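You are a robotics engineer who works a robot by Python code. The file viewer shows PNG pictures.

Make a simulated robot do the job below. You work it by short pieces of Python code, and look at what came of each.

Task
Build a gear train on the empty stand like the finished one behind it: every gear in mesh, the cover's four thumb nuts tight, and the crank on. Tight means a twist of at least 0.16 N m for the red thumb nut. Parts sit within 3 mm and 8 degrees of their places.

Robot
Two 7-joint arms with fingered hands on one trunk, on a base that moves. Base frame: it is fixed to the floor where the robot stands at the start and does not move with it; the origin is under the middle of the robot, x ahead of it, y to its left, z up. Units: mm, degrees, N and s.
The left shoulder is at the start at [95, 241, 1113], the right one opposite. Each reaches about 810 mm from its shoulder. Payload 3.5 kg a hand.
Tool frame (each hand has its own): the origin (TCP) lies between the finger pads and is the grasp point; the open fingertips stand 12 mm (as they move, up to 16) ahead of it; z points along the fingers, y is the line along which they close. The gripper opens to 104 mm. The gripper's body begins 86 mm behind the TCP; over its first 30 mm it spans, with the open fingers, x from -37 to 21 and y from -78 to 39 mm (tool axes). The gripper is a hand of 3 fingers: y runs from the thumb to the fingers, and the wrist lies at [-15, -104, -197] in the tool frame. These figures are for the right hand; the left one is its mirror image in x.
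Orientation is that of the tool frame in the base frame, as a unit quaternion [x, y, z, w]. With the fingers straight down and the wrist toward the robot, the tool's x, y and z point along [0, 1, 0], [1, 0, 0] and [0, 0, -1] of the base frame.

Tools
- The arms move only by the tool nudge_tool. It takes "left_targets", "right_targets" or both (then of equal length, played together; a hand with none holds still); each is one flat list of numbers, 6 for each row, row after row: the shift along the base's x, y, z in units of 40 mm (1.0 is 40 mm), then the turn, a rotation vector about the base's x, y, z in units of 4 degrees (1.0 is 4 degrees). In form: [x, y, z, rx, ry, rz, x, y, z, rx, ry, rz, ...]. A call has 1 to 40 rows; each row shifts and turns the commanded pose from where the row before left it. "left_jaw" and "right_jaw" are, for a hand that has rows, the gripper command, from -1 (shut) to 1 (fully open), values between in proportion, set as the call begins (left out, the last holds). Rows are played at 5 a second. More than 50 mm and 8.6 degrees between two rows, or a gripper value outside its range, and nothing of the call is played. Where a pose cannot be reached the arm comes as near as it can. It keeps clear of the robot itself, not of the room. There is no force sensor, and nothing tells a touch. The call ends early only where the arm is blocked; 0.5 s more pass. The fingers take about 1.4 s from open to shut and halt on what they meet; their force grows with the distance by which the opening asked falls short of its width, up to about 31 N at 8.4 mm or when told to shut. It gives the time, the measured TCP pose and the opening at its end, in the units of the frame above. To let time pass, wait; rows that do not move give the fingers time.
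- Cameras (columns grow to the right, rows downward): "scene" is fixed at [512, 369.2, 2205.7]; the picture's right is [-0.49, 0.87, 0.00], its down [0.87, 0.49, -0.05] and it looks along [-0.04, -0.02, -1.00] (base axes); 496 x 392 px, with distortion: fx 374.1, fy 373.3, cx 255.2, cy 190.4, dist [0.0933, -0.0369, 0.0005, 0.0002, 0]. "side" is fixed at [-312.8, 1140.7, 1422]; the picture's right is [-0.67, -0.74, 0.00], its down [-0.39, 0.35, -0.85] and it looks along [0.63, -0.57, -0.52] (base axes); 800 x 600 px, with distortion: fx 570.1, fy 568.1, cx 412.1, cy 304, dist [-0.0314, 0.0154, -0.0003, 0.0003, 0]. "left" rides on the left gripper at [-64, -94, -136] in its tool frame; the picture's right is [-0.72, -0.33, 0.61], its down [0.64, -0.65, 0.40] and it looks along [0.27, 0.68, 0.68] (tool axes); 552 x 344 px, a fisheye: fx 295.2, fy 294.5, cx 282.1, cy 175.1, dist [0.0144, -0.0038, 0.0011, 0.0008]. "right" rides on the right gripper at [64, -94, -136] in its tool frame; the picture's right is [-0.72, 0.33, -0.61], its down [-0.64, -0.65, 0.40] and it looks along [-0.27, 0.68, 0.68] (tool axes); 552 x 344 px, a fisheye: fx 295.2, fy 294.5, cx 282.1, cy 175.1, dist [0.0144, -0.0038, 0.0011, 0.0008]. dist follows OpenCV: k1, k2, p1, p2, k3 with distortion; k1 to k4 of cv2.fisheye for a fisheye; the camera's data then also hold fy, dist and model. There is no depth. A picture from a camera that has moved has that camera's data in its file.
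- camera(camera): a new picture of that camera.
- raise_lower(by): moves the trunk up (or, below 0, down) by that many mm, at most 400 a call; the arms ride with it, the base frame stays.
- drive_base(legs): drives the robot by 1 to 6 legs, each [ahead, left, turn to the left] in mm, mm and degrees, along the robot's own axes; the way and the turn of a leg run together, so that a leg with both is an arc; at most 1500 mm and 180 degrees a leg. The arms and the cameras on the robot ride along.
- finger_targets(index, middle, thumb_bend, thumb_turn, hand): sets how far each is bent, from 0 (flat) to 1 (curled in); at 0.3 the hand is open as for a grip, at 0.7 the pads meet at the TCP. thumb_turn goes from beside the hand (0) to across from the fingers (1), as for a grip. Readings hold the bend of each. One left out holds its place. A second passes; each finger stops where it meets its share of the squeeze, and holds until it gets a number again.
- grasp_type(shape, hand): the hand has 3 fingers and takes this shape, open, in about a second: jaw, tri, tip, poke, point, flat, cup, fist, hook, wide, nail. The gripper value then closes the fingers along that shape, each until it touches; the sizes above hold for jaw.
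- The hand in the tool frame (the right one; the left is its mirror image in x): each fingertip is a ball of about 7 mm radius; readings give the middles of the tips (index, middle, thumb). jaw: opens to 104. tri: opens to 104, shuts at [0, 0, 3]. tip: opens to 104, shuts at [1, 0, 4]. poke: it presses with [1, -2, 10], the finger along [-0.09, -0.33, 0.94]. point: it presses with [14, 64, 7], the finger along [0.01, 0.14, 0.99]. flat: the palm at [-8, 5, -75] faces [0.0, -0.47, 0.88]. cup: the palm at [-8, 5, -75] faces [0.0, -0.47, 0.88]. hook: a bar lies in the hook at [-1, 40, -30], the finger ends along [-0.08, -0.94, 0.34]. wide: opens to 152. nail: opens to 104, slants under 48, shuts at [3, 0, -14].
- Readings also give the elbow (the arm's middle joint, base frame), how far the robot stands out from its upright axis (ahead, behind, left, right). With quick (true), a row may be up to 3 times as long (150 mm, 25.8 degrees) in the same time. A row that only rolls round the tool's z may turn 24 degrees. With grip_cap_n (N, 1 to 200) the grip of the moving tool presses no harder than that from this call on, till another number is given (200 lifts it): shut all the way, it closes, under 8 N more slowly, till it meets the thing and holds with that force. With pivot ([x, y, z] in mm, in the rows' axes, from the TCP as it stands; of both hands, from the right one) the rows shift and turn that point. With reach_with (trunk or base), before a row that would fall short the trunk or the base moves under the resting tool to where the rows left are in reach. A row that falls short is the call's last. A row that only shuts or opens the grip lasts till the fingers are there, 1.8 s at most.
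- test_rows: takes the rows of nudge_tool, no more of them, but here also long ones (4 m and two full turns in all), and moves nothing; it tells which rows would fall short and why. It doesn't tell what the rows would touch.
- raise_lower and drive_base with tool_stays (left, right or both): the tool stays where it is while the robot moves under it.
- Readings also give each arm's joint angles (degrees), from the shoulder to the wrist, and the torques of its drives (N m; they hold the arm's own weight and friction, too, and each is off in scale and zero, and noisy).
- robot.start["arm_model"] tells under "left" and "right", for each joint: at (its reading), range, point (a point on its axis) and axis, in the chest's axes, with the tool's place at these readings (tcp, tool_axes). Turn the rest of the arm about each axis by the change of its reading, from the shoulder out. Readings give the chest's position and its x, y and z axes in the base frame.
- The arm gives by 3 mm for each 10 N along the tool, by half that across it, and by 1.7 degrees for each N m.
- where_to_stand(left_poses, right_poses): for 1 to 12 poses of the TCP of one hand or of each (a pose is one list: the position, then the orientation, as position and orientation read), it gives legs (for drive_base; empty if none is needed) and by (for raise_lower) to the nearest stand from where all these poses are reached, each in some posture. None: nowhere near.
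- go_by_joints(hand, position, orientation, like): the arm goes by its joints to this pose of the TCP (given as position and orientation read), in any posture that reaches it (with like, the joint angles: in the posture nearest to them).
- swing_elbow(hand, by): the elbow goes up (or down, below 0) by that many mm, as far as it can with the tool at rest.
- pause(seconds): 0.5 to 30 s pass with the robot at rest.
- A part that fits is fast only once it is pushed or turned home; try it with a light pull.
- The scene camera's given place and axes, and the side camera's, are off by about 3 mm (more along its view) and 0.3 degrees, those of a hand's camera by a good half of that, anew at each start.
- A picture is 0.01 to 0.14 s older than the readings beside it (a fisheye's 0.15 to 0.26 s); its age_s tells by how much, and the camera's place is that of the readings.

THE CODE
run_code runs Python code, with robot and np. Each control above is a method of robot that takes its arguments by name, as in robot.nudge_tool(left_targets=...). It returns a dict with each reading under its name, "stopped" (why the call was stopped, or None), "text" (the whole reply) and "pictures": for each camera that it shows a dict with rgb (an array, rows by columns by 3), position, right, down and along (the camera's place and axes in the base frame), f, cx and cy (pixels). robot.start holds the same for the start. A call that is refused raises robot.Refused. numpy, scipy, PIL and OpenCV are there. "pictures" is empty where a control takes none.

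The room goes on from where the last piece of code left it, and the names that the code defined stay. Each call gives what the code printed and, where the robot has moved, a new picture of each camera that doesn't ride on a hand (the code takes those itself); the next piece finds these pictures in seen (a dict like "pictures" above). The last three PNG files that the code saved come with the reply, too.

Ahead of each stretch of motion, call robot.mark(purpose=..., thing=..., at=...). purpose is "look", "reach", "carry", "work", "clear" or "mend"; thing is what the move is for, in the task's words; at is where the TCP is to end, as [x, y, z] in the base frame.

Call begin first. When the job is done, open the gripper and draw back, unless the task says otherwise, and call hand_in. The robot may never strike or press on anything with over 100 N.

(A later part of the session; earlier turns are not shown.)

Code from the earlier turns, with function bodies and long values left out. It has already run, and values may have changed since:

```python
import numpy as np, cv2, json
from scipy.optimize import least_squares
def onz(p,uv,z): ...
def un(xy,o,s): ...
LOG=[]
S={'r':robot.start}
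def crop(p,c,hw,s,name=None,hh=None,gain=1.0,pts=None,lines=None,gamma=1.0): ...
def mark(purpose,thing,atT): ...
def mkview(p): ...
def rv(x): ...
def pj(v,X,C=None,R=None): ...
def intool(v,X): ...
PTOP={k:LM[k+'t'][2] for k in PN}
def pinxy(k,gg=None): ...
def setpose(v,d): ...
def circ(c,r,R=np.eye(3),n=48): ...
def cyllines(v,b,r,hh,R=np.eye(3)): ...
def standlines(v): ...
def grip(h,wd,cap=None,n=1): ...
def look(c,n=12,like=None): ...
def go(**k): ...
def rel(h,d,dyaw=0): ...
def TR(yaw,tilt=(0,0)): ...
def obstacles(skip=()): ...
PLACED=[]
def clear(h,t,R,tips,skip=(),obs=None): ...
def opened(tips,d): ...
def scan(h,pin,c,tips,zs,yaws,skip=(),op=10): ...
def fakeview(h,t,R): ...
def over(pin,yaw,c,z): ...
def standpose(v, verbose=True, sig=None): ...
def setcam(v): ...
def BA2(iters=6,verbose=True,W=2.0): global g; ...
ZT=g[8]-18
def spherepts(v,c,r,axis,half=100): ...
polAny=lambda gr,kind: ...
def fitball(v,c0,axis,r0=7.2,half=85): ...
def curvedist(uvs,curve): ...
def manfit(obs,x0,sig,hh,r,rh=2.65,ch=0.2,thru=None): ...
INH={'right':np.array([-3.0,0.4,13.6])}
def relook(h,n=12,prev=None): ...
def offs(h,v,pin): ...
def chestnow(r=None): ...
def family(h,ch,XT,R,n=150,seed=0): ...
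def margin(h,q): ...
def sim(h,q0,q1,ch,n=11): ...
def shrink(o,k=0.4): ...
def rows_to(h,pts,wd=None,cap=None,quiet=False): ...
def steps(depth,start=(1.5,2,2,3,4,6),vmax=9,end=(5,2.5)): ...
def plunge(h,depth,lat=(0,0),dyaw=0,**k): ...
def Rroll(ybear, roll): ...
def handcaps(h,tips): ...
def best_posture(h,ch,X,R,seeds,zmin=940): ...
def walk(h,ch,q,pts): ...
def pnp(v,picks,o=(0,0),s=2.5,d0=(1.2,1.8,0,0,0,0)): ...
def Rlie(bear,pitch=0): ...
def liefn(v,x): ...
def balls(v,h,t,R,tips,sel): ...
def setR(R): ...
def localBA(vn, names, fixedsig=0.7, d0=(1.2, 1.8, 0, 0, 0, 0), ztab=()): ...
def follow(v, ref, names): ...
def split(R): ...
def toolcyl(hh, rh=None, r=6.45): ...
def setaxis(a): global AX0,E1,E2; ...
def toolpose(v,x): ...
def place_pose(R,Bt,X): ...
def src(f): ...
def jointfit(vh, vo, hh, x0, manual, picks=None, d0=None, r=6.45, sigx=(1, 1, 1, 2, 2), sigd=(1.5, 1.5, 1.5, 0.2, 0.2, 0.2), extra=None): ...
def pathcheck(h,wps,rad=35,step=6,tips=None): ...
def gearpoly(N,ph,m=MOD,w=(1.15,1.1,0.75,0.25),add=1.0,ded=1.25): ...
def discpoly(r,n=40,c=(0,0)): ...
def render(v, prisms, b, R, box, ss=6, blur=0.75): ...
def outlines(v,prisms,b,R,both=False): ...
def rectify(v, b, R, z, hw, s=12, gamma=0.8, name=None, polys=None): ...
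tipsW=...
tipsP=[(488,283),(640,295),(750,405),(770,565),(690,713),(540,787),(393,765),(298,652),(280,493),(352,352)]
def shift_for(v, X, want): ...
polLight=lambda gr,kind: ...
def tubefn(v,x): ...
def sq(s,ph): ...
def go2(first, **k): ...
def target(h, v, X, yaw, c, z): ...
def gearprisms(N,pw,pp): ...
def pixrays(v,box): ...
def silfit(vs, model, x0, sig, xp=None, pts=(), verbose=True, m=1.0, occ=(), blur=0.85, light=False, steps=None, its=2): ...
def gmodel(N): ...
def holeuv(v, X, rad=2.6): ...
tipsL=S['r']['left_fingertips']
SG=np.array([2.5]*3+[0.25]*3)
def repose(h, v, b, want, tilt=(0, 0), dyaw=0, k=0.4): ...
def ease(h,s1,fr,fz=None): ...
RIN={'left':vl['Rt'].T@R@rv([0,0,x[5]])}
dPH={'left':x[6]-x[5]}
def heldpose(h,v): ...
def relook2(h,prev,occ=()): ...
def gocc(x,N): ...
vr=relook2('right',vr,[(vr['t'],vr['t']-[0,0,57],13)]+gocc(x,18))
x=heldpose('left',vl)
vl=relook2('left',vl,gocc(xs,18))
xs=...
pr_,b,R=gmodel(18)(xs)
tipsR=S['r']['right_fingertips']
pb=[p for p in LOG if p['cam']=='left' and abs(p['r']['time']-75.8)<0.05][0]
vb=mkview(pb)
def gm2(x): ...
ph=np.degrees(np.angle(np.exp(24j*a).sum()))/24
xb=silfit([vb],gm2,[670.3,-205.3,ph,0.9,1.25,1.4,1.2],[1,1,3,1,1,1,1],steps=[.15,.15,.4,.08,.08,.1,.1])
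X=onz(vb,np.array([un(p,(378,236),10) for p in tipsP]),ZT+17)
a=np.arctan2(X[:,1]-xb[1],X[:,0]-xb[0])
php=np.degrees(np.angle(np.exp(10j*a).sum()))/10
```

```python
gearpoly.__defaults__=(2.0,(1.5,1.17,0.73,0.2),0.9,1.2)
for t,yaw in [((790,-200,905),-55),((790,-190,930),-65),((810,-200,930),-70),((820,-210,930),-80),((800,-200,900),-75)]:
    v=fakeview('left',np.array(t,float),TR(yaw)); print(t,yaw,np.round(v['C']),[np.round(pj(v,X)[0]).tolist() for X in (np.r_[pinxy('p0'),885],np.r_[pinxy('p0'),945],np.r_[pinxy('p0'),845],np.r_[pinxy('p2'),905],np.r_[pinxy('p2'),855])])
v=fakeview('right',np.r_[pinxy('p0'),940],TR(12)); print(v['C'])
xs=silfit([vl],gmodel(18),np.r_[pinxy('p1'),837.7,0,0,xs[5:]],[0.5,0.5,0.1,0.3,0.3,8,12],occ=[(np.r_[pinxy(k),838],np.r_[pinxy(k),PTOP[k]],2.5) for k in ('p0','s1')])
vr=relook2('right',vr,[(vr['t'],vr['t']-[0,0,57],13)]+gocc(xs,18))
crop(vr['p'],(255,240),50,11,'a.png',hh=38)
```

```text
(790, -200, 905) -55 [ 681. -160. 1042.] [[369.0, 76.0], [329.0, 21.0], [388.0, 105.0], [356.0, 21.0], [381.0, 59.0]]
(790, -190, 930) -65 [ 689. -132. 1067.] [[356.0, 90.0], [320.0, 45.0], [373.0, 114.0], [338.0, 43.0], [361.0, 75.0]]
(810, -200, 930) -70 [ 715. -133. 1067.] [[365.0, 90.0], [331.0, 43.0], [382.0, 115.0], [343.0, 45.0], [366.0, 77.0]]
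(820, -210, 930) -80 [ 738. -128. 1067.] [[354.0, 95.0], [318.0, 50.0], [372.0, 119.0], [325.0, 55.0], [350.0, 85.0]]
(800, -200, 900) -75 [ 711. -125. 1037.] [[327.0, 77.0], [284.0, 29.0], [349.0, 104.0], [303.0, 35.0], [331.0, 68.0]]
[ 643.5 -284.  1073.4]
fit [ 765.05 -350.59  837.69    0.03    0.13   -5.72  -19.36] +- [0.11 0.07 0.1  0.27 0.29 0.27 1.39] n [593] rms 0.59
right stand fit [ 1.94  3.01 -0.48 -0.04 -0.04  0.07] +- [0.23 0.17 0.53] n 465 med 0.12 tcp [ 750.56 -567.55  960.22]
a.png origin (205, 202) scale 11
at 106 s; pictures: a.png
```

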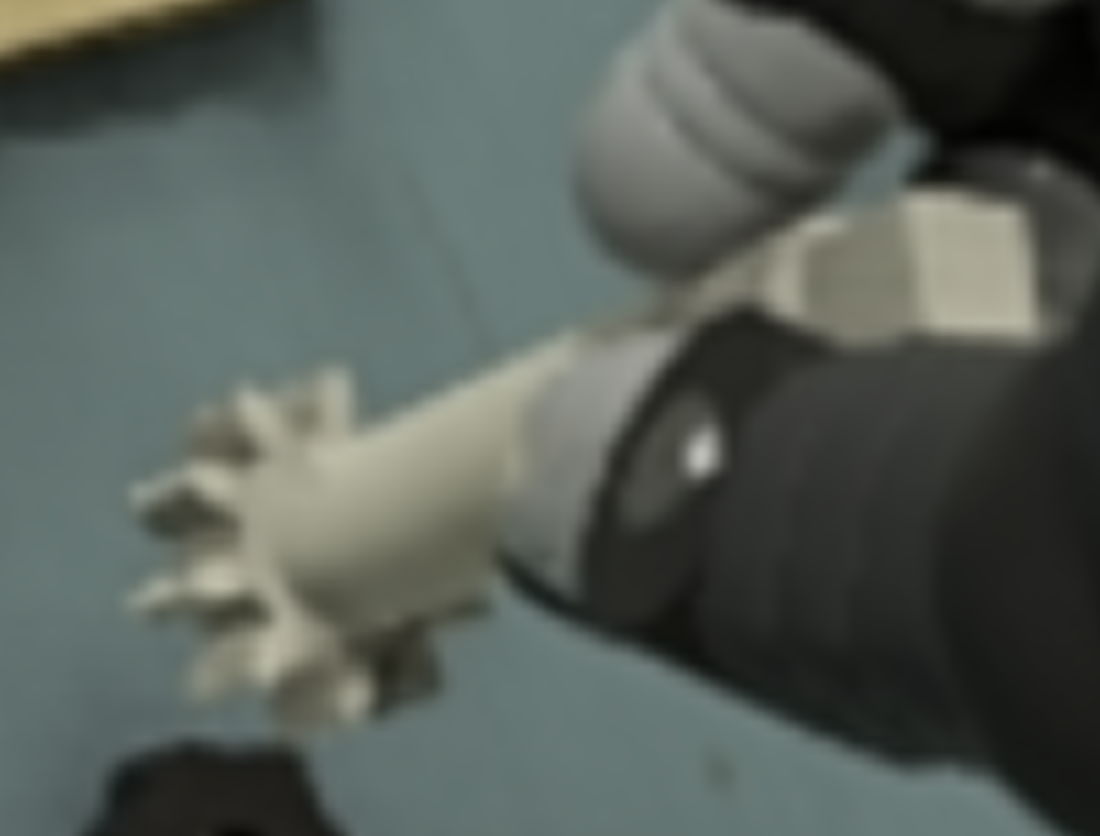

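```python
SH=69.5
def shaftprisms(ph,sqph): return [(gearpoly(10,ph),0,8),(discpoly(5.5),8,60),(sq(7.8,sqph),60,SH)]
def ring(N,ph,r,z): a=np.radians(ph)+2*np.pi*np.arange(N)/N; return np.c_[r*np.cos(a),r*np.sin(a),np.full(N,z)]
def ptfit(obs,x0,sig,sets,xp=None):
    # obs: (view,origin,scale,set name,points); sets(x)-> dict of model points in the part's frame (or ('line',pts))
    x0=np.array(x0,float); xp=x0 if xp is None else np.array(xp,float)
    def res(x):
        b=x[:3]; R=rv([x[3],x[4],0]); M=sets(x); out=[]
        for v,o,s,k,pts in obs:
            q=np.array([un(p,o,s) for p in pts])
            if k.startswith('side'):
                r,z0,z1=M[k]; L=cyllines(v,b+R[:,2]*z0,r,z1-z0,R)[2:]; d=np.array([curvedist(q,l) for l in L]); out.append(d[np.argmin(np.abs(d),0),np.arange(len(q))]/0.4); continue
            if k.startswith('rim'):
                r,z=M[k]; out.append(curvedist(q,pj(v,circ(b+R[:,2]*z,r,R,96)))/0.45); continue
            U=pj(v,b+M[k]@R.T); e=U[None]-q[:,None]; i=np.argmin(np.linalg.norm(e,axis=2),1); out.append(e[np.arange(len(q)),i].ravel()/0.5)
        e=np.concatenate(out); return np.r_[e/(1+e**2/6)**0.25,(x-xp)/sig]
    r_=least_squares(lambda d:res(x0+d),np.zeros(len(x0)),method='lm'); x=x0+r_.x; sd=np.sqrt(np.diag(np.linalg.inv(r_.jac.T@r_.jac)))
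    with np.printoptions(precision=2): print('fit',x,'+-',sd,'res',np.round(r_.fun[:-len(x)]*0.5,1))
    return x
shsets=lambda x:{'pt':ring(10,x[5],11.8,8),'pb':ring(10,x[5],11.8,0),'sq':ring(4,x[6]+45,5.5,SH),'side':(5.5,8,60)}
O=((205,202),11)
obs=[(vr,*O,'pt',[(338,365),(243,386),(178,470),(190,580),(258,682),(360,720)]),(vr,*O,'pb',[(130,495),(126,603),(188,697),(275,732),(188,420)]),(vr,*O,'sq',[(903,190),(1025,203),(922,334)]),(vr,*O,'side',[(400,415),(500,368),(560,338)])]
b=vr['t']+vr['Rt']@[-1.5,-0.5,56.5]
best=None
for ph in (0,12,24):
    x=ptfit(obs,np.r_[b,0,0,ph,60],[3,3,0.6,3,3,20,40],shsets); print(intool(vr,x[:3]),intool(vr,x[:3]+rv([x[3],x[4],0])[:,2]*52))
crop(vr['p'],(255,240),50,11,'a.png',hh=38,lines=outlines(vr,shaftprisms(x[5],x[6]),x[:3],rv([x[3],x[4],0]),True))
```

```text
fit [ 750.45 -569.93  904.09   -0.29    2.29   -5.25   67.79] +- [0.34 0.15 0.56 0.2  0.33 0.82 2.04] res [-0.6  0.1 -0.1  0.1  0.7 -0.3  0.1 -0.2 -0.4 -0.7 -0.9 -0.4 -0.2  0.   0.4  0.   0.4 -0.1  0.9  0.4 -0.5 -0.3  0.1 -0.3 -0.8  0.2  0.1 -0.1  0.3  0.4  0.6]
[-1.8 -1.7 56.1] [-2.9  0.3  4.2]
fit [ 750.45 -569.92  904.09   -0.29    2.29   -5.23   67.79] +- [0.34 0.15 0.56 0.2  0.33 0.82 2.04] res [-0.6  0.1 -0.2  0.1  0.7 -0.3  0.1 -0.2 -0.4 -0.7 -0.9 -0.4 -0.2  0.   0.4  0.   0.4 -0.1  0.9  0.4 -0.5 -0.3  0.1 -0.3 -0.8  0.2  0.1 -0.1  0.3  0.4  0.6]
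[-1.8 -1.7 56.1] [-2.9  0.3  4.2]
fit [ 750.45 -569.93  904.09   -0.3     2.29   30.73   67.8 ] +- [0.34 0.15 0.56 0.2  0.33 0.82 2.04] res [-0.6  0.1 -0.1  0.1  0.7 -0.3  0.1 -0.2 -0.4 -0.7 -0.9 -0.4 -0.2  0.   0.4  0.   0.4 -0.1  0.9  0.4 -0.5 -0.3  0.1 -0.3 -0.8  0.2  0.1 -0.1  0.3  0.4  0.6]
[-1.8 -1.7 56.1] [-2.9  0.3  4.2]
a.png origin (205, 202) scale 11
at 106 s; pictures: a.png
```

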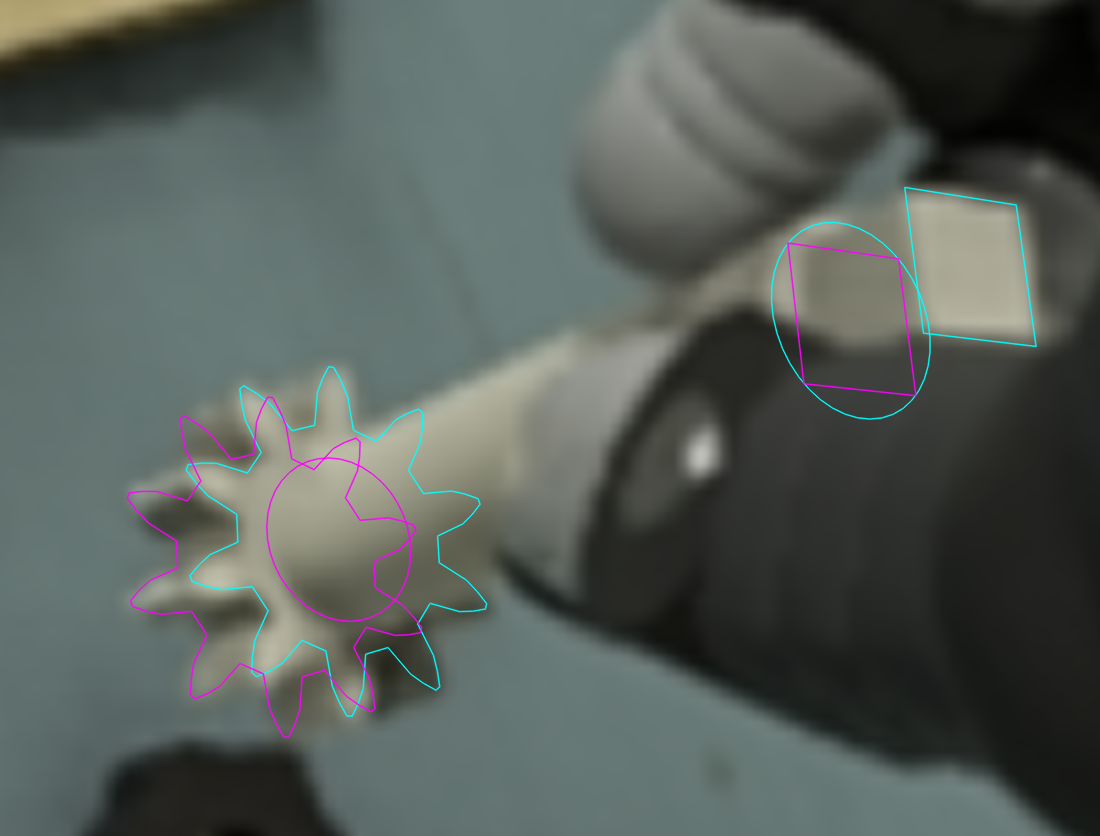

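```python
def meshphase(A,NA,phA,B,NB):
    d=pinxy(B)-pinxy(A); be=np.degrees(np.arctan2(d[1],d[0])); return (be+180-NA/NB*(phA-be)+180/NB)%(360/NB)
def wrap(a,p): return (a+p/2)%p-p/2
def sethold(h,v,x): 
    INH[h]=intool(v,x[:3]); RIN[h]=v['Rt'].T@rv([x[3],x[4],0])@rv([0,0,x[5]]); dPH[h]=x[6]-x[5] if len(x)>6 else 0
sethold('right',vr,x); xS=x
want=meshphase('p1',18,xs[5],'p0',10); dy=wrap(want-x[5]+18,36)-18; print(want,dy)
s1=repose('right',vr,x[:3],np.r_[pinxy('p0'),PTOP['p0']+8],tilt=(-x[3],-x[4]),dyaw=dy,k=0); print(s1)
mark('carry','input shaft',s1-[0,0,47,0,0,0])
Rw=[(750,-520,975,32),(s1[0],s1[1]-20,978,s1[3],s1[4],s1[5]),(s1[0],s1[1],960),tuple(s1)]
Lw=[rel('left',(0,0,42)),(785,-270,945,-58,0,0),(810,-200,930,-70,0,0)]
pathcheck('right',Rw,rad=25); pathcheck('left',Lw,rad=22)
go(L=Lw,R=Rw,rad=22,v=36,rb=3.5,test=True)
```

```text
12.849160351316527 -17.8765444693556
[ 747.  -326.7  940.7   18.1   -0.4   -2.3]
right [ 750. -570.  960.   36.    0.    0.] q [  95   61  -73  110  -97   65 -167] e 0.0 elbow [ 469. -826. 1102.] (91.4, 's4')
right [ 749. -446.  976.   26.   -0.   -1.] q [ 100   41  -77  113 -113   75 -134] e 0.0 elbow [ 545. -754. 1114.] (69.1, 'p4')
right [ 747. -328.  957.   18.   -0.   -2.] q [ 101   19  -82  105 -125   83 -113] e 0.0 elbow [ 595. -646. 1113.] (50.2, 's1')
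right [ 747. -327.  941.   18.   -0.   -2.] q [ 100   19  -83  105 -127   82 -112] e 0.0 elbow [ 595. -646. 1104.] (37.0, 's1')
worst (37.0, 's1', array([ 747., -327.,  941.,   18.,   -0.,   -2.]))
left [ 760. -353.  892.  -47.    0.   -3.] q [ 116   19 -113   98   71  -40   45] e 0.0 elbow [ 591.  -20. 1174.] (7.6, 'p0')
left [ 786. -266.  943.  -59.    0.   -0.] q [ 116   33 -105   91  104  -45   -4] e 0.0 elbow [ 567.   44. 1172.] (59.7, 's2')
left [ 810. -200.  930.  -70.    0.    0.] q [109  37 -98  79 117 -55 -36] e 0.0 elbow [ 560.   65. 1140.] (110.1, 's2')
worst (16.8, 'p2', array([ 760., -353.,  913.,  -47.,    0.,   -3.]))
10 rows: every row is in reach
left fingertips at the last pose, as now bent (base frame): [[621.0, 567.0, 926.0], [625.0, 584.0, 926.0], [581.0, 582.0, 927.0]]
right fingertips at the last pose, as now bent (base frame): [[671.0, 464.0, 937.0], [687.0, 459.0, 937.0], [671.0, 445.0, 937.0]]
at 106 s; pictures: scene, side
```

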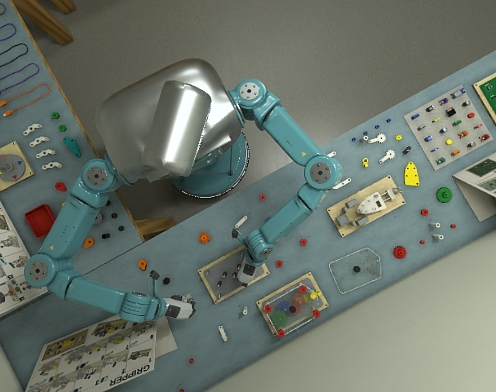

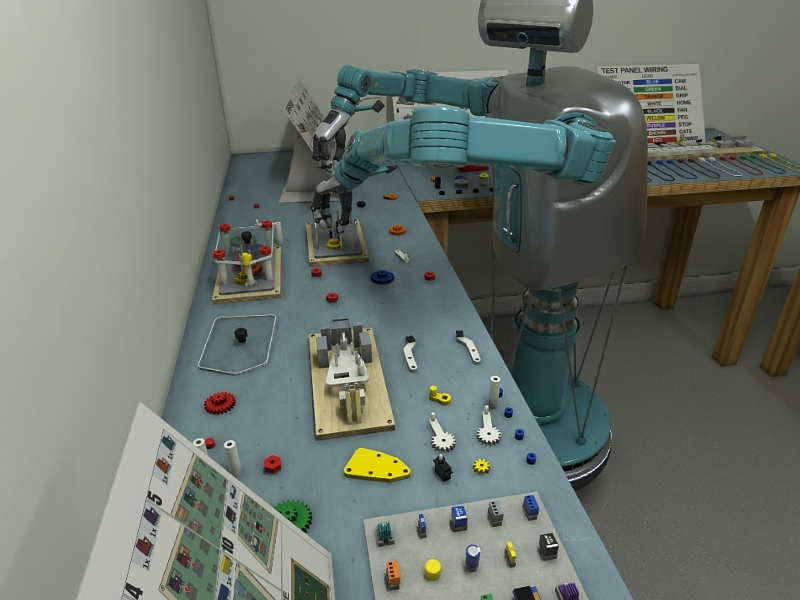

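```python
go(L=Lw,R=Rw,rad=22,v=36,rb=3.5)
def shocc(h,v): b=v['t']+v['Rt']@INH[h]; return [(b+[0,0,4],b+[0,0,5],14),(b,b+[0,0,70],6)]
PO=gocc(xs,18)
vr=look('right'); setpose(vr,np.array([2.2,2.6,-0.5,0,0,0.1])); vr['occ']=shocc('right',vr)+PO; standpose(vr,sig=SG)
vl=look('left'); setpose(vl,np.array([1.3,2.4,0.5,0,0,0])); vl['occ']=vr['occ']; standpose(vl,sig=SG)
x=heldpose('right',vr); print(x,pinxy('p0')-x[:2],x[2]-PTOP['p0']); R=rv([x[3],x[4],0])
crop(vr['p'],(255,240),50,11,'a.png',hh=38,lines=outlines(vr,shaftprisms(x[5],x[6]),x[:3],R,True)+standlines(vr))
crop(vl['p'],pj(vl,x[:3]+[0,0,10])[0],55,9,'b.png',hh=55,lines=outlines(vl,shaftprisms(x[5],x[6]),x[:3],R,True)+standlines(vl))
```

```text
left T [ 809.8 -200.   929.7] yaw -70.0 tilt [-0.1 -0.2] w 28.5 elb [ 561.8   67.3 1136.5] q [108  38 -97  79 116 -56 -35]
right T [ 746.1 -326.7  940.3] yaw 18.3 tilt [-0.4 -2.3] w 3.0 elb [ 596.2 -645.7 1099.6] q [  99   19  -82  106 -127   83 -112]
t 108.9 base T [ 206.9 -336.8] 57.3 chest [ 283.9 -332.8 1116.4] stopped None
  left cmd [ 810. -200.  930.  -70.    0.    0.] err [-0.2 -0.  -0.3] tips [[-6.2, 20.8, 4.3], [10.7, 21.5, 4.6], [0.0, -21.6, 3.1]]
  right cmd [ 747.  -326.7  940.7   18.1   -0.4   -2.3] err [-0.9  0.  -0.4] tips [[5.9, 6.9, 3.8], [-10.4, 7.8, 4.4], [-0.3, -11.2, 2.9]]
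  > left joints allow a turn about the tool's z of: [50.0, -180.0]
  > right joints allow a turn about the tool's z of: [120.0, -40.0]
right stand fit [ 1.9   2.29  0.73 -0.28  0.06 -0.17] +- [0.24 0.17 0.47] n 272 med 0.12 tcp [ 748.   -324.38  941.03]
left stand fit [ 1.58  2.17  0.38 -0.02  0.18  0.01] +- [0.2  0.18 0.45] n 385 med 0.14 tcp [ 811.38 -197.87  930.08]
[ 749.2 -327.3  884.9   -0.3    0.2   13.    50.1] [-0.2  0.4] 8.149582267637129
a.png origin (205, 202) scale 11
b.png origin (306, 26) scale 9
at 109 s; pictures: scene, side, a.png, b.png
```

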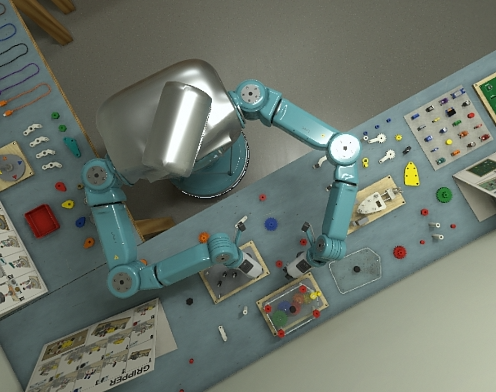

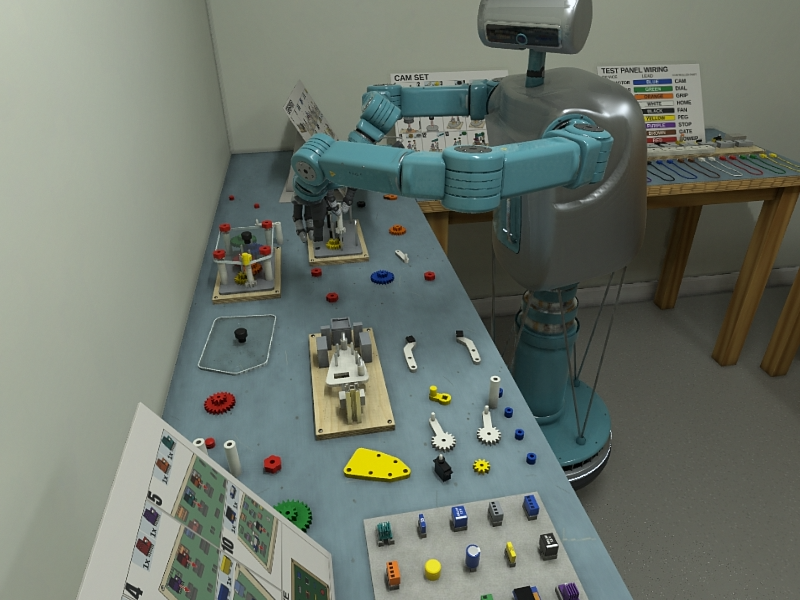

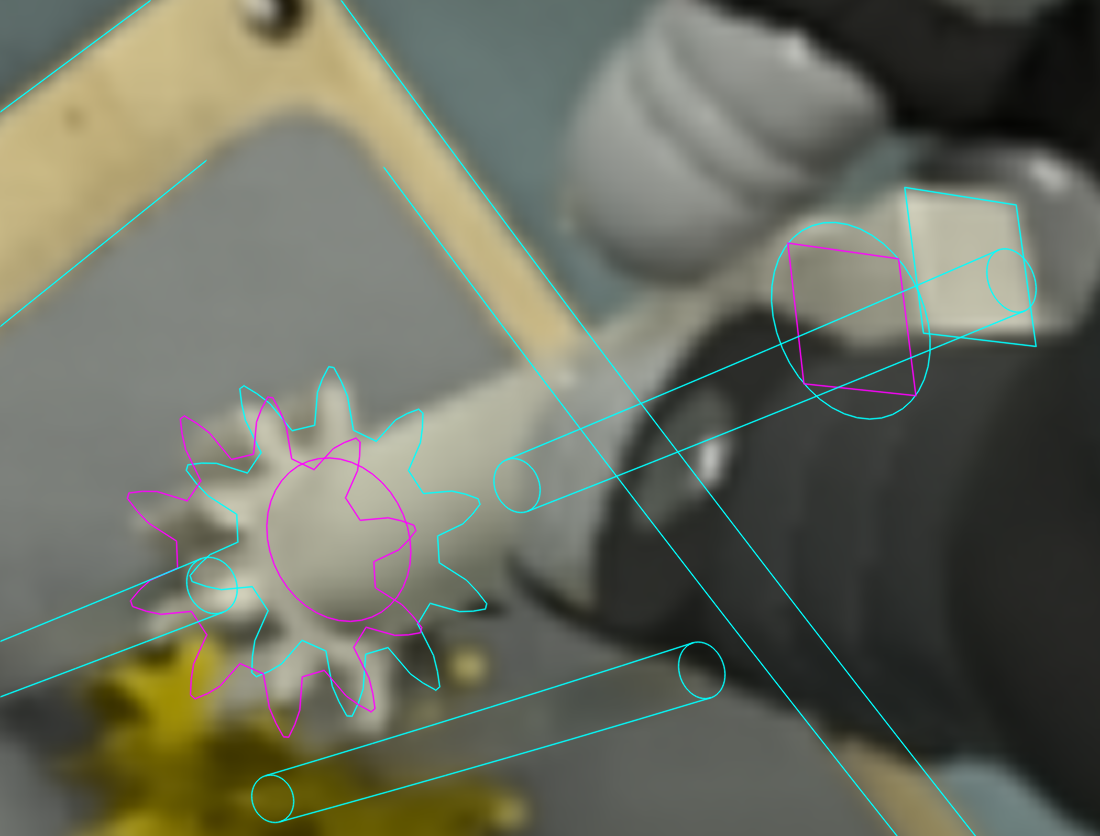

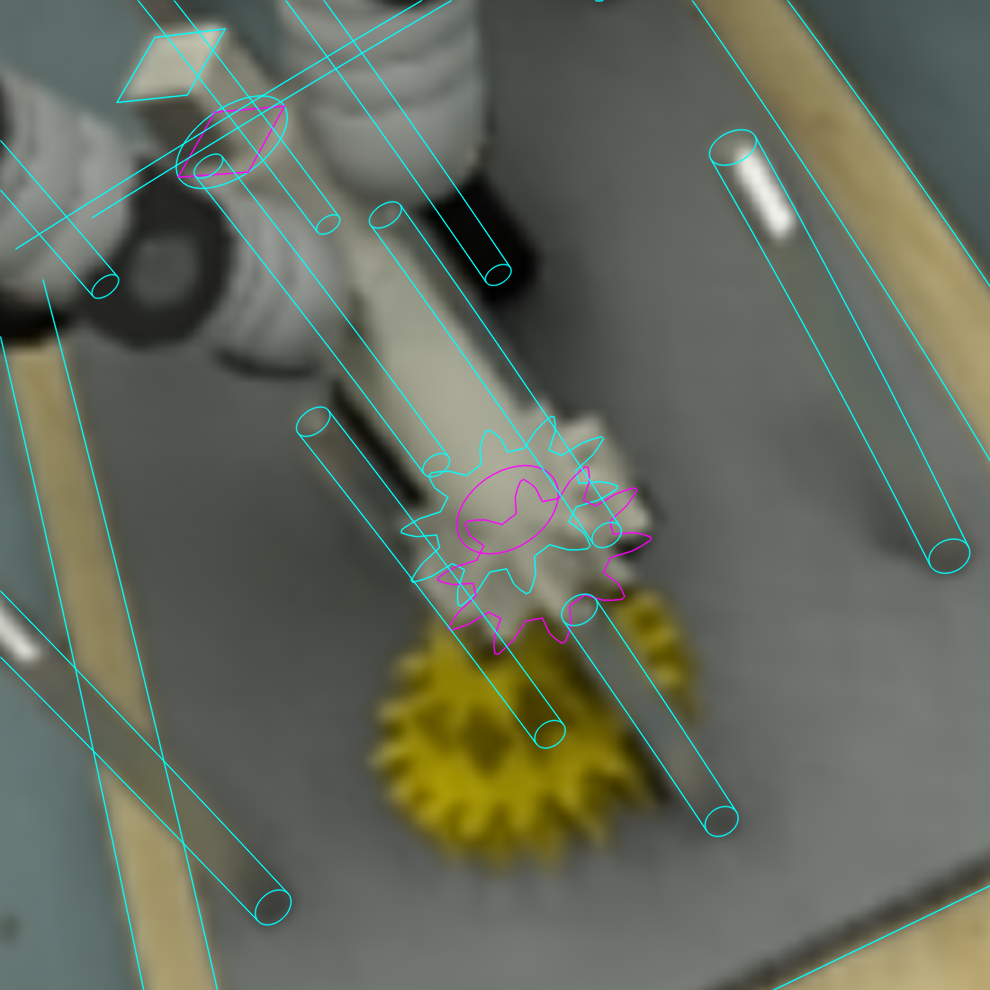

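```python
vr2=look('right',24,like=vr); vl2=look('left',24,like=vl)
crop(vr2['p'],(255,240),50,11,'a.png',hh=38)
crop(vl2['p'],(350,65),40,13,'b.png',hh=42)
```

```text
a.png origin (205, 202) scale 11
b.png origin (310, 23) scale 13
at 109 s; pictures: a.png, b.png
```

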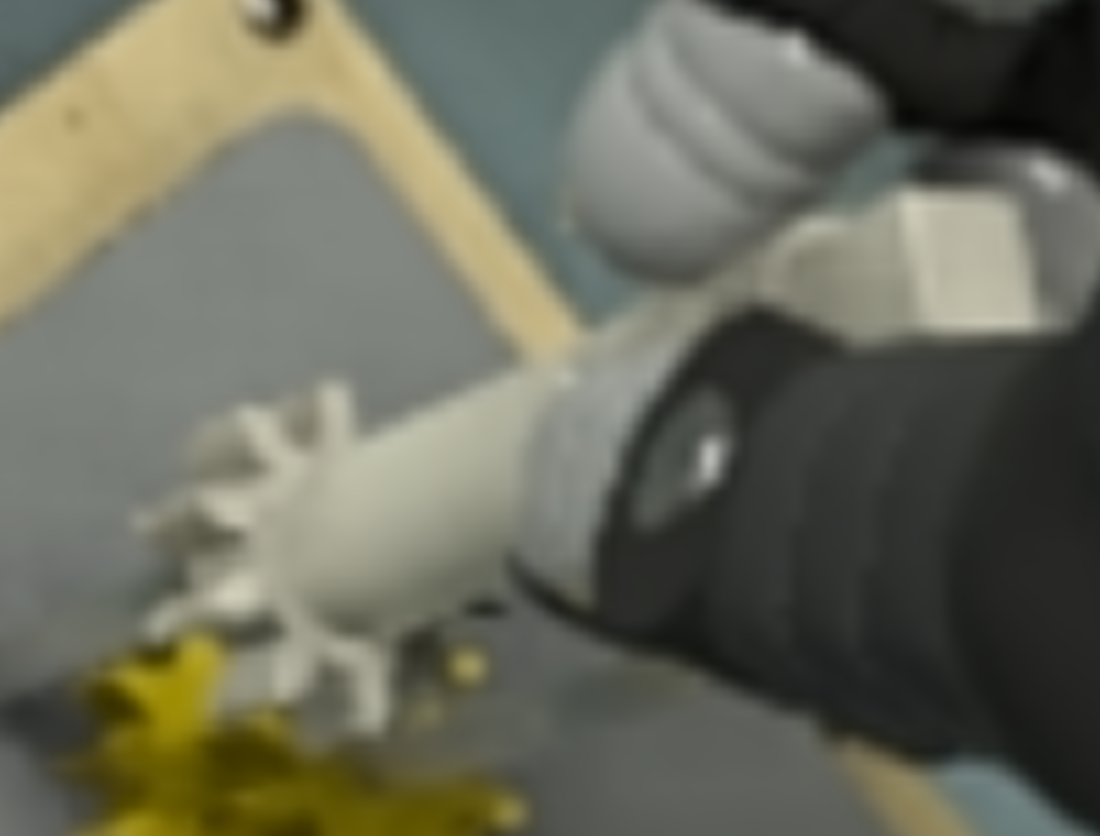

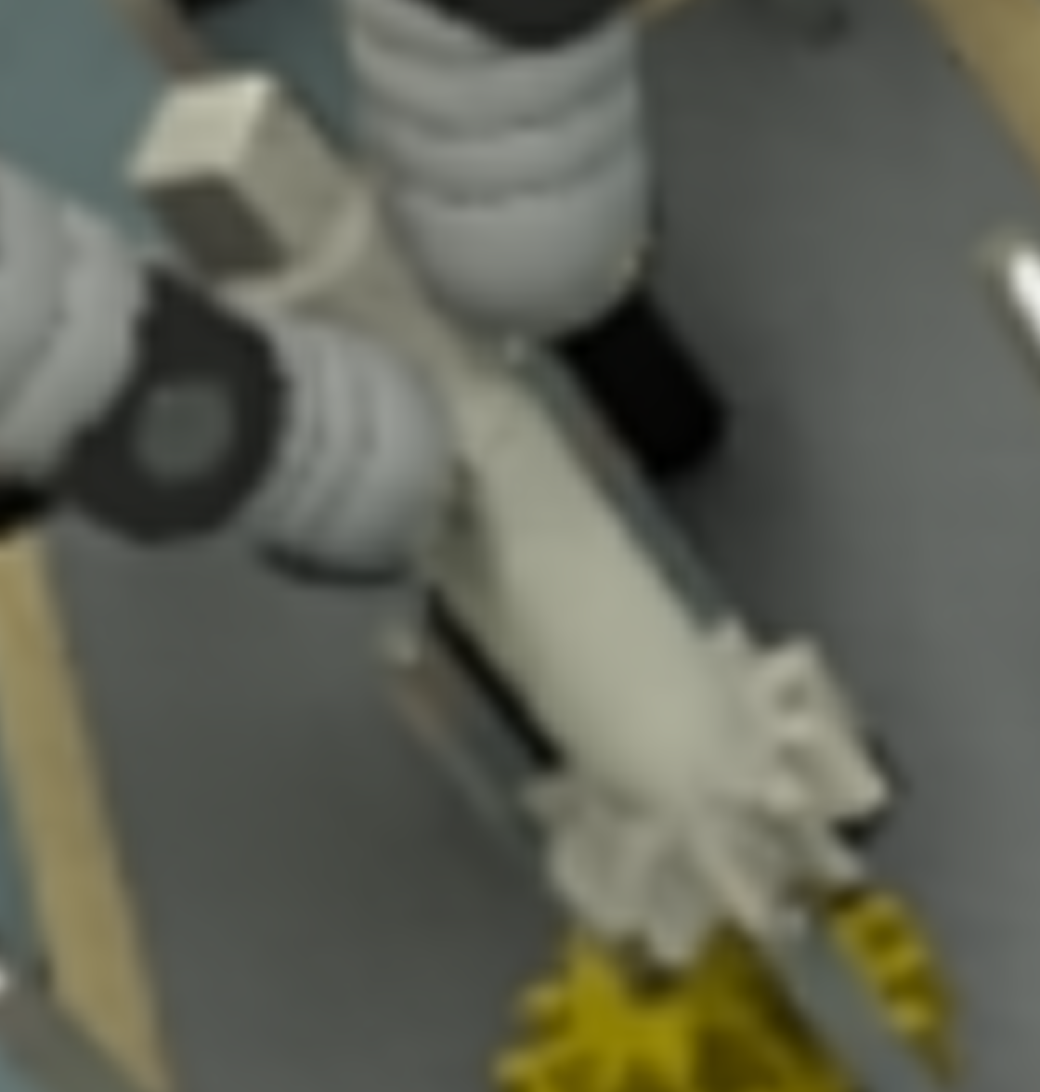

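```python
O=((205,202),11); O2=((310,23),13)
shsets=lambda x:{'pt':ring(10,x[5],11.8,8),'pb':ring(10,x[5],11.8,0),'sq':ring(4,x[6]+45,5.5,x[7]),'side':(x[8],8,60)}
obs=[(vr,*O,'pt',[(332,378),(243,405),(182,492),(196,600),(280,700),(378,732)]),(vr,*O,'pb',[(135,522),(145,632),(188,447)]),(vr,*O,'sq',[(898,188),(1015,195),(920,333)]),(vr,*O,'side',[(400,424),(500,374),(360,442)]),
 (vl,*O2,'sq',[(128,182),(272,73),(238,172),(172,80)]),(vl,*O2,'side',[(560,440),(640,548),(690,615),(470,628),(540,722)]),(vl,*O2,'pt',[(735,618),(812,642),(523,795)]),(vl,*O2,'pb',[(888,795),(862,875),(675,968),(772,938),(590,922)])]
x=ptfit(obs,np.r_[x[:5],x[5]+3,x[6]+3,SH,5.5],[3,3,1,3,3,20,40,1,0.3],shsets); print(intool(vr,x[:3]),pinxy('p0')-x[:2],x[2]-PTOP['p0']); R=rv([x[3],x[4],0])
crop(vr2['p'],(255,240),50,11,'a.png',hh=38,lines=outlines(vr,shaftprisms(x[5],x[6]),x[:3],R,True))
crop(vl2['p'],(350,65),40,13,'b.png',hh=42,lines=outlines(vl,shaftprisms(x[5],x[6]),x[:3],R,True))
oc=shocc('right',vr)+[(np.r_[pinxy(k),838],np.r_[pinxy(k),PTOP[k]],2.5) for k in ('p0','s1')]
xs=silfit([vl,vr],gmodel(18),np.r_[pinxy('p1'),837.7,0,0,xs[5:]],[0.5,0.5,0.1,0.3,0.3,8,12],occ=oc); print(meshphase('p1',18,xs[5],'p0',10))
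pr_,b,R=gmodel(18)(xs); crop(vr['p'],pj(vr,b)[0],32,14,'c.png',gamma=0.7,lines=outlines(vr,pr_,b,R))
```

```text
fit [ 748.69 -328.53  885.67   -1.71    0.13   16.62   52.57   69.33    5.96] +- [0.14 0.15 0.22 0.21 0.21 0.66 1.6  0.3  0.11] res [-0.2  0.2 -0.1  0.2  0.8  0.1  0.7  0.4 -0.6 -0.3 -0.6 -0.2 -0.   0.1  0.1 -0.1 -0.4 -0.6 -0.2 -0.2 -0.5  0.2  0.1 -0.1  0.1  0.   0.3 -0.4 -0.1  0.4 -0.2
 -0.7 -0.4  0.   0.4  0.2  0.  -0.2  0.1  0.3 -0.1  0.1 -0.2  0.3  0.  -0.1 -0.2 -0.5 -0.6 -0.  -0.2 -0.3 -0.1  0.3  0.6  0.7]
[-2.8 -2.5 55.4] [0.3 1.7] 8.877179668736744
a.png origin (205, 202) scale 11
b.png origin (310, 23) scale 13
fit [ 764.33 -350.39  837.67    0.27    0.14   -4.93  -21.69] +- [0.08 0.09 0.09 0.28 0.28 0.3  3.54] n [376, 506] rms 0.48
11.419035845734697
c.png origin (197, 242) scale 14
at 109 s; pictures: a.png, b.png, c.png
```

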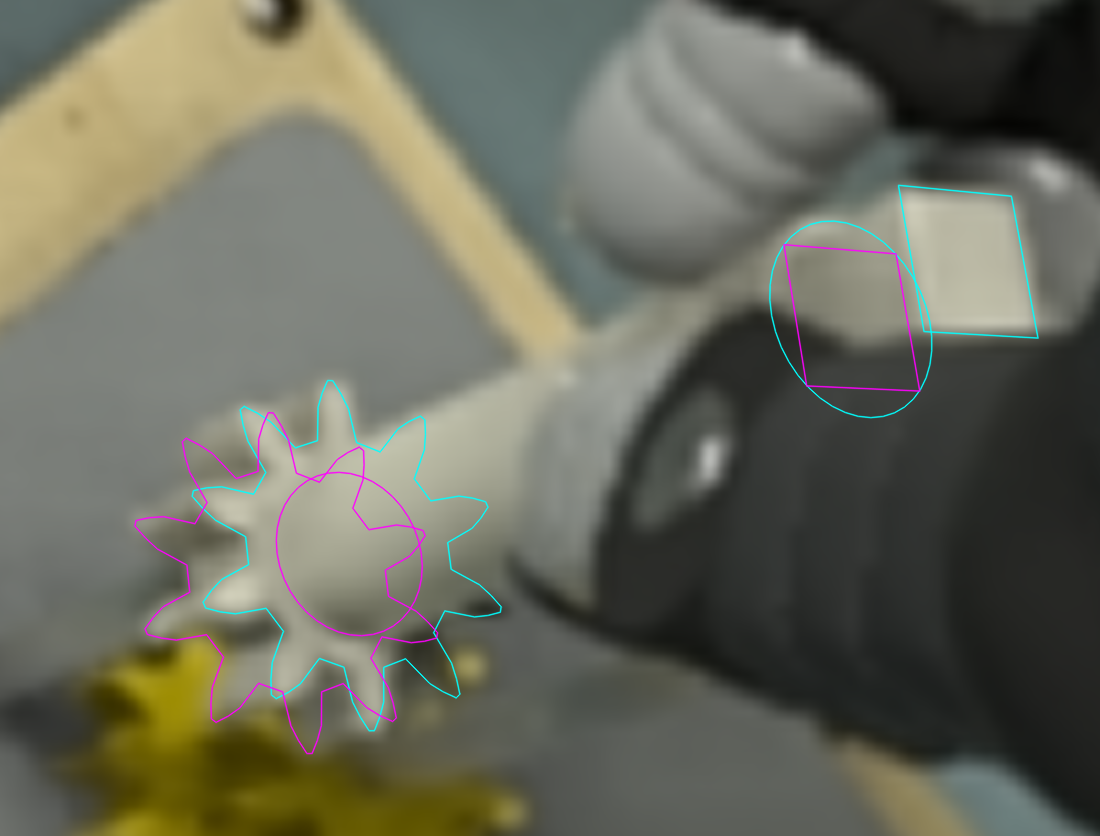

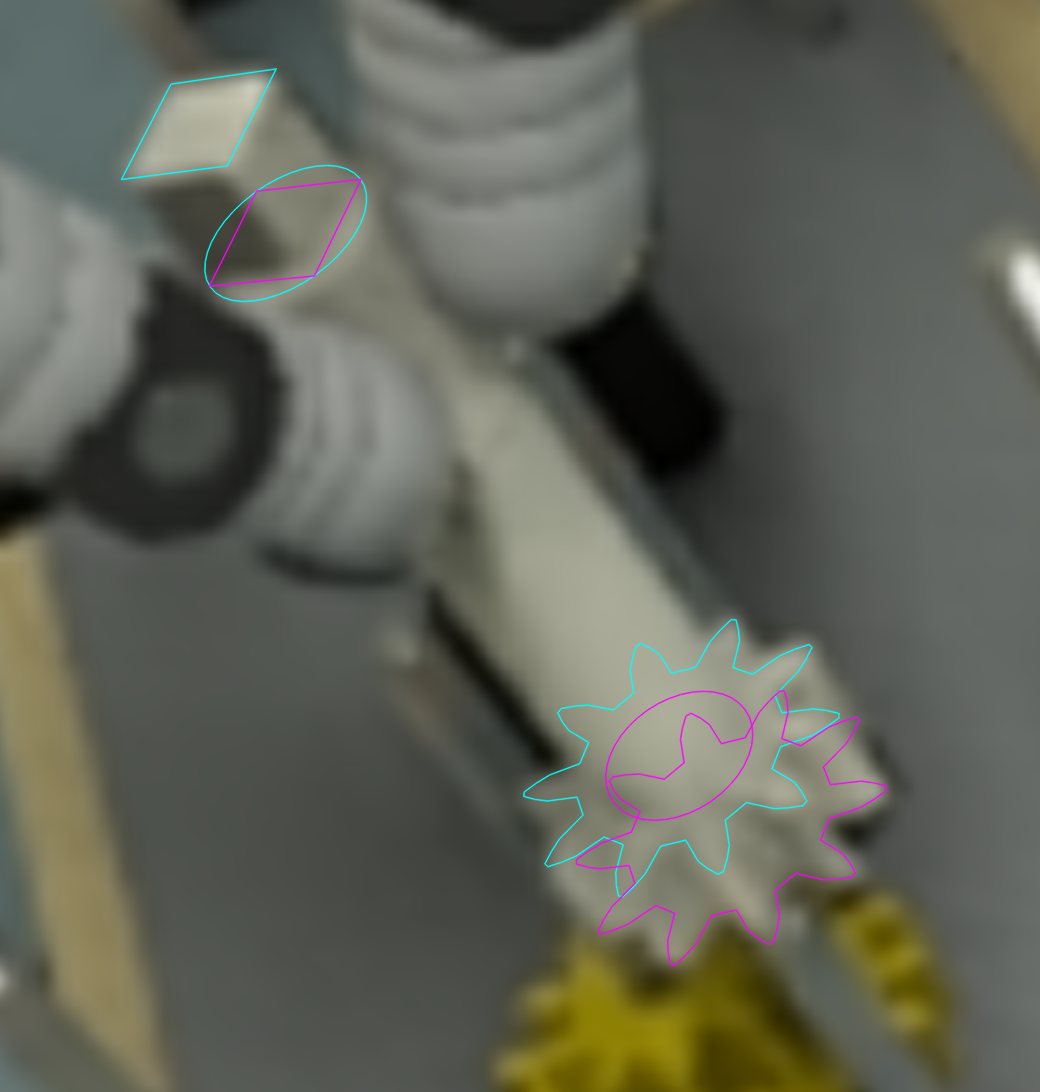

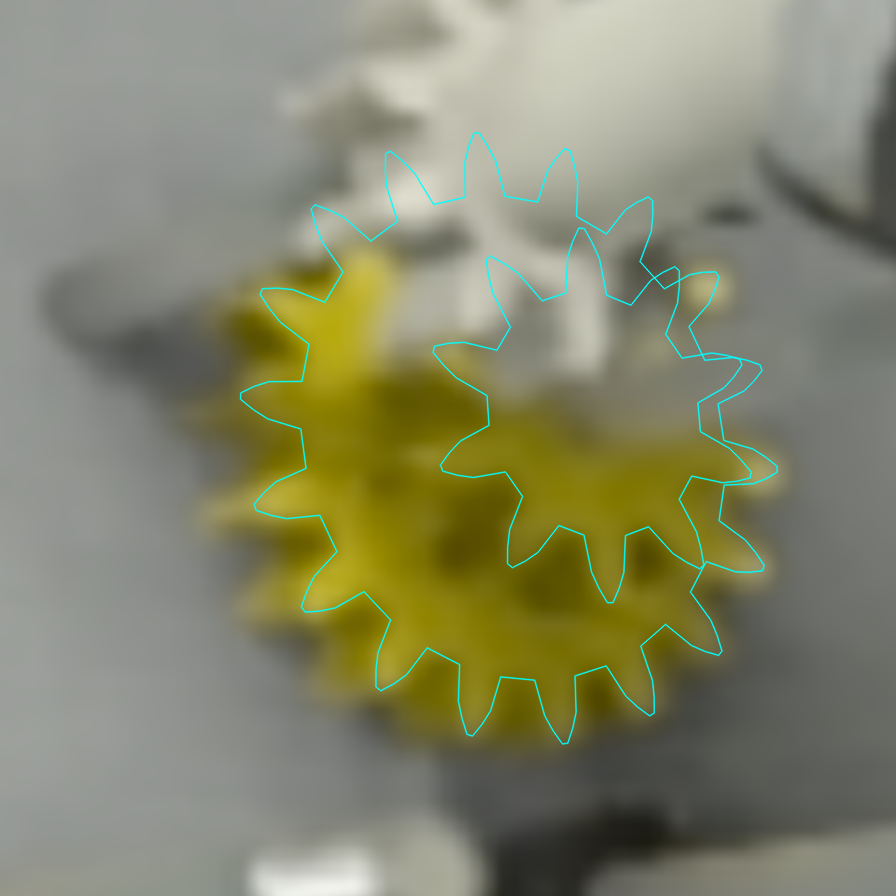

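```python
def shaftprisms(ph,sqph): return [(gearpoly(10,ph),0,8),(discpoly(6),8,59),(sq(7.8,sqph),59,SH)]
sethold('right',vr,x[:7])
s1=repose('right',vr,x[:3],np.r_[pinxy('p0'),PTOP['p0']+2.6],tilt=(1.6,-0.1),dyaw=-4.6); print(s1)
rows_to('right',ease('right',s1,[0.45,0.85,1],[0.3,0.7,1]))
vr=relook2('right',vr,[(np.r_[pinxy('p0'),883],np.r_[pinxy('p0'),884],14),(np.r_[pinxy('p0'),883],np.r_[pinxy('p0'),950],7)]+PO); vl=relook2('left',vl,vr['occ'])
x=heldpose('right',vr); print(x,pinxy('p0')-x[:2],x[2]-PTOP['p0']); R=rv([x[3],x[4],0])
crop(vr['p'],(255,240),50,11,'a.png',hh=38,lines=outlines(vr,shaftprisms(x[5],x[6]),x[:3],R,True))
crop(vl['p'],(352,69),40,13,'b.png',hh=42,lines=outlines(vl,shaftprisms(x[5],x[6]),x[:3],R,True))
```

```text
[ 747.4 -326.9  934.5   13.5    1.    -2.5]
right T [ 746.2 -327.6  933.9] yaw 13.8 tilt [ 0.9 -2.5] w 2.5 elb [ 595.3 -647.  1095.1] q [  98   19  -83  106 -130   84 -107]
t 109.8 base T [ 206.9 -336.8] 57.3 chest [ 284.1 -332.8 1116.4] stopped None
  right cmd [ 747.4 -326.9  934.5   13.5    1.    -2.5] err [-1.2 -0.7 -0.6] tips [[5.9, 6.9, 3.8], [-11.5, 6.2, 3.2], [-0.3, -11.2, 2.9]]
right stand fit [ 2.35  2.55  1.   -0.41  0.1   0.32] +- [0.22 0.15 0.48] n 247 med 0.12 tcp [ 748.55 -325.    934.9 ]
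left stand fit [ 1.76  2.59  0.17  0.1   0.14 -0.08] +- [0.2  0.18 0.46] n 389 med 0.14 tcp [ 811.6  -197.89  929.97]
[ 749.1 -327.8  879.5   -0.3    0.1   12.6   48.6] [-0.1  1. ] 2.664021025659167
a.png origin (205, 202) scale 11
b.png origin (312, 27) scale 13
at 110 s; pictures: scene, side, a.png, b.png
```

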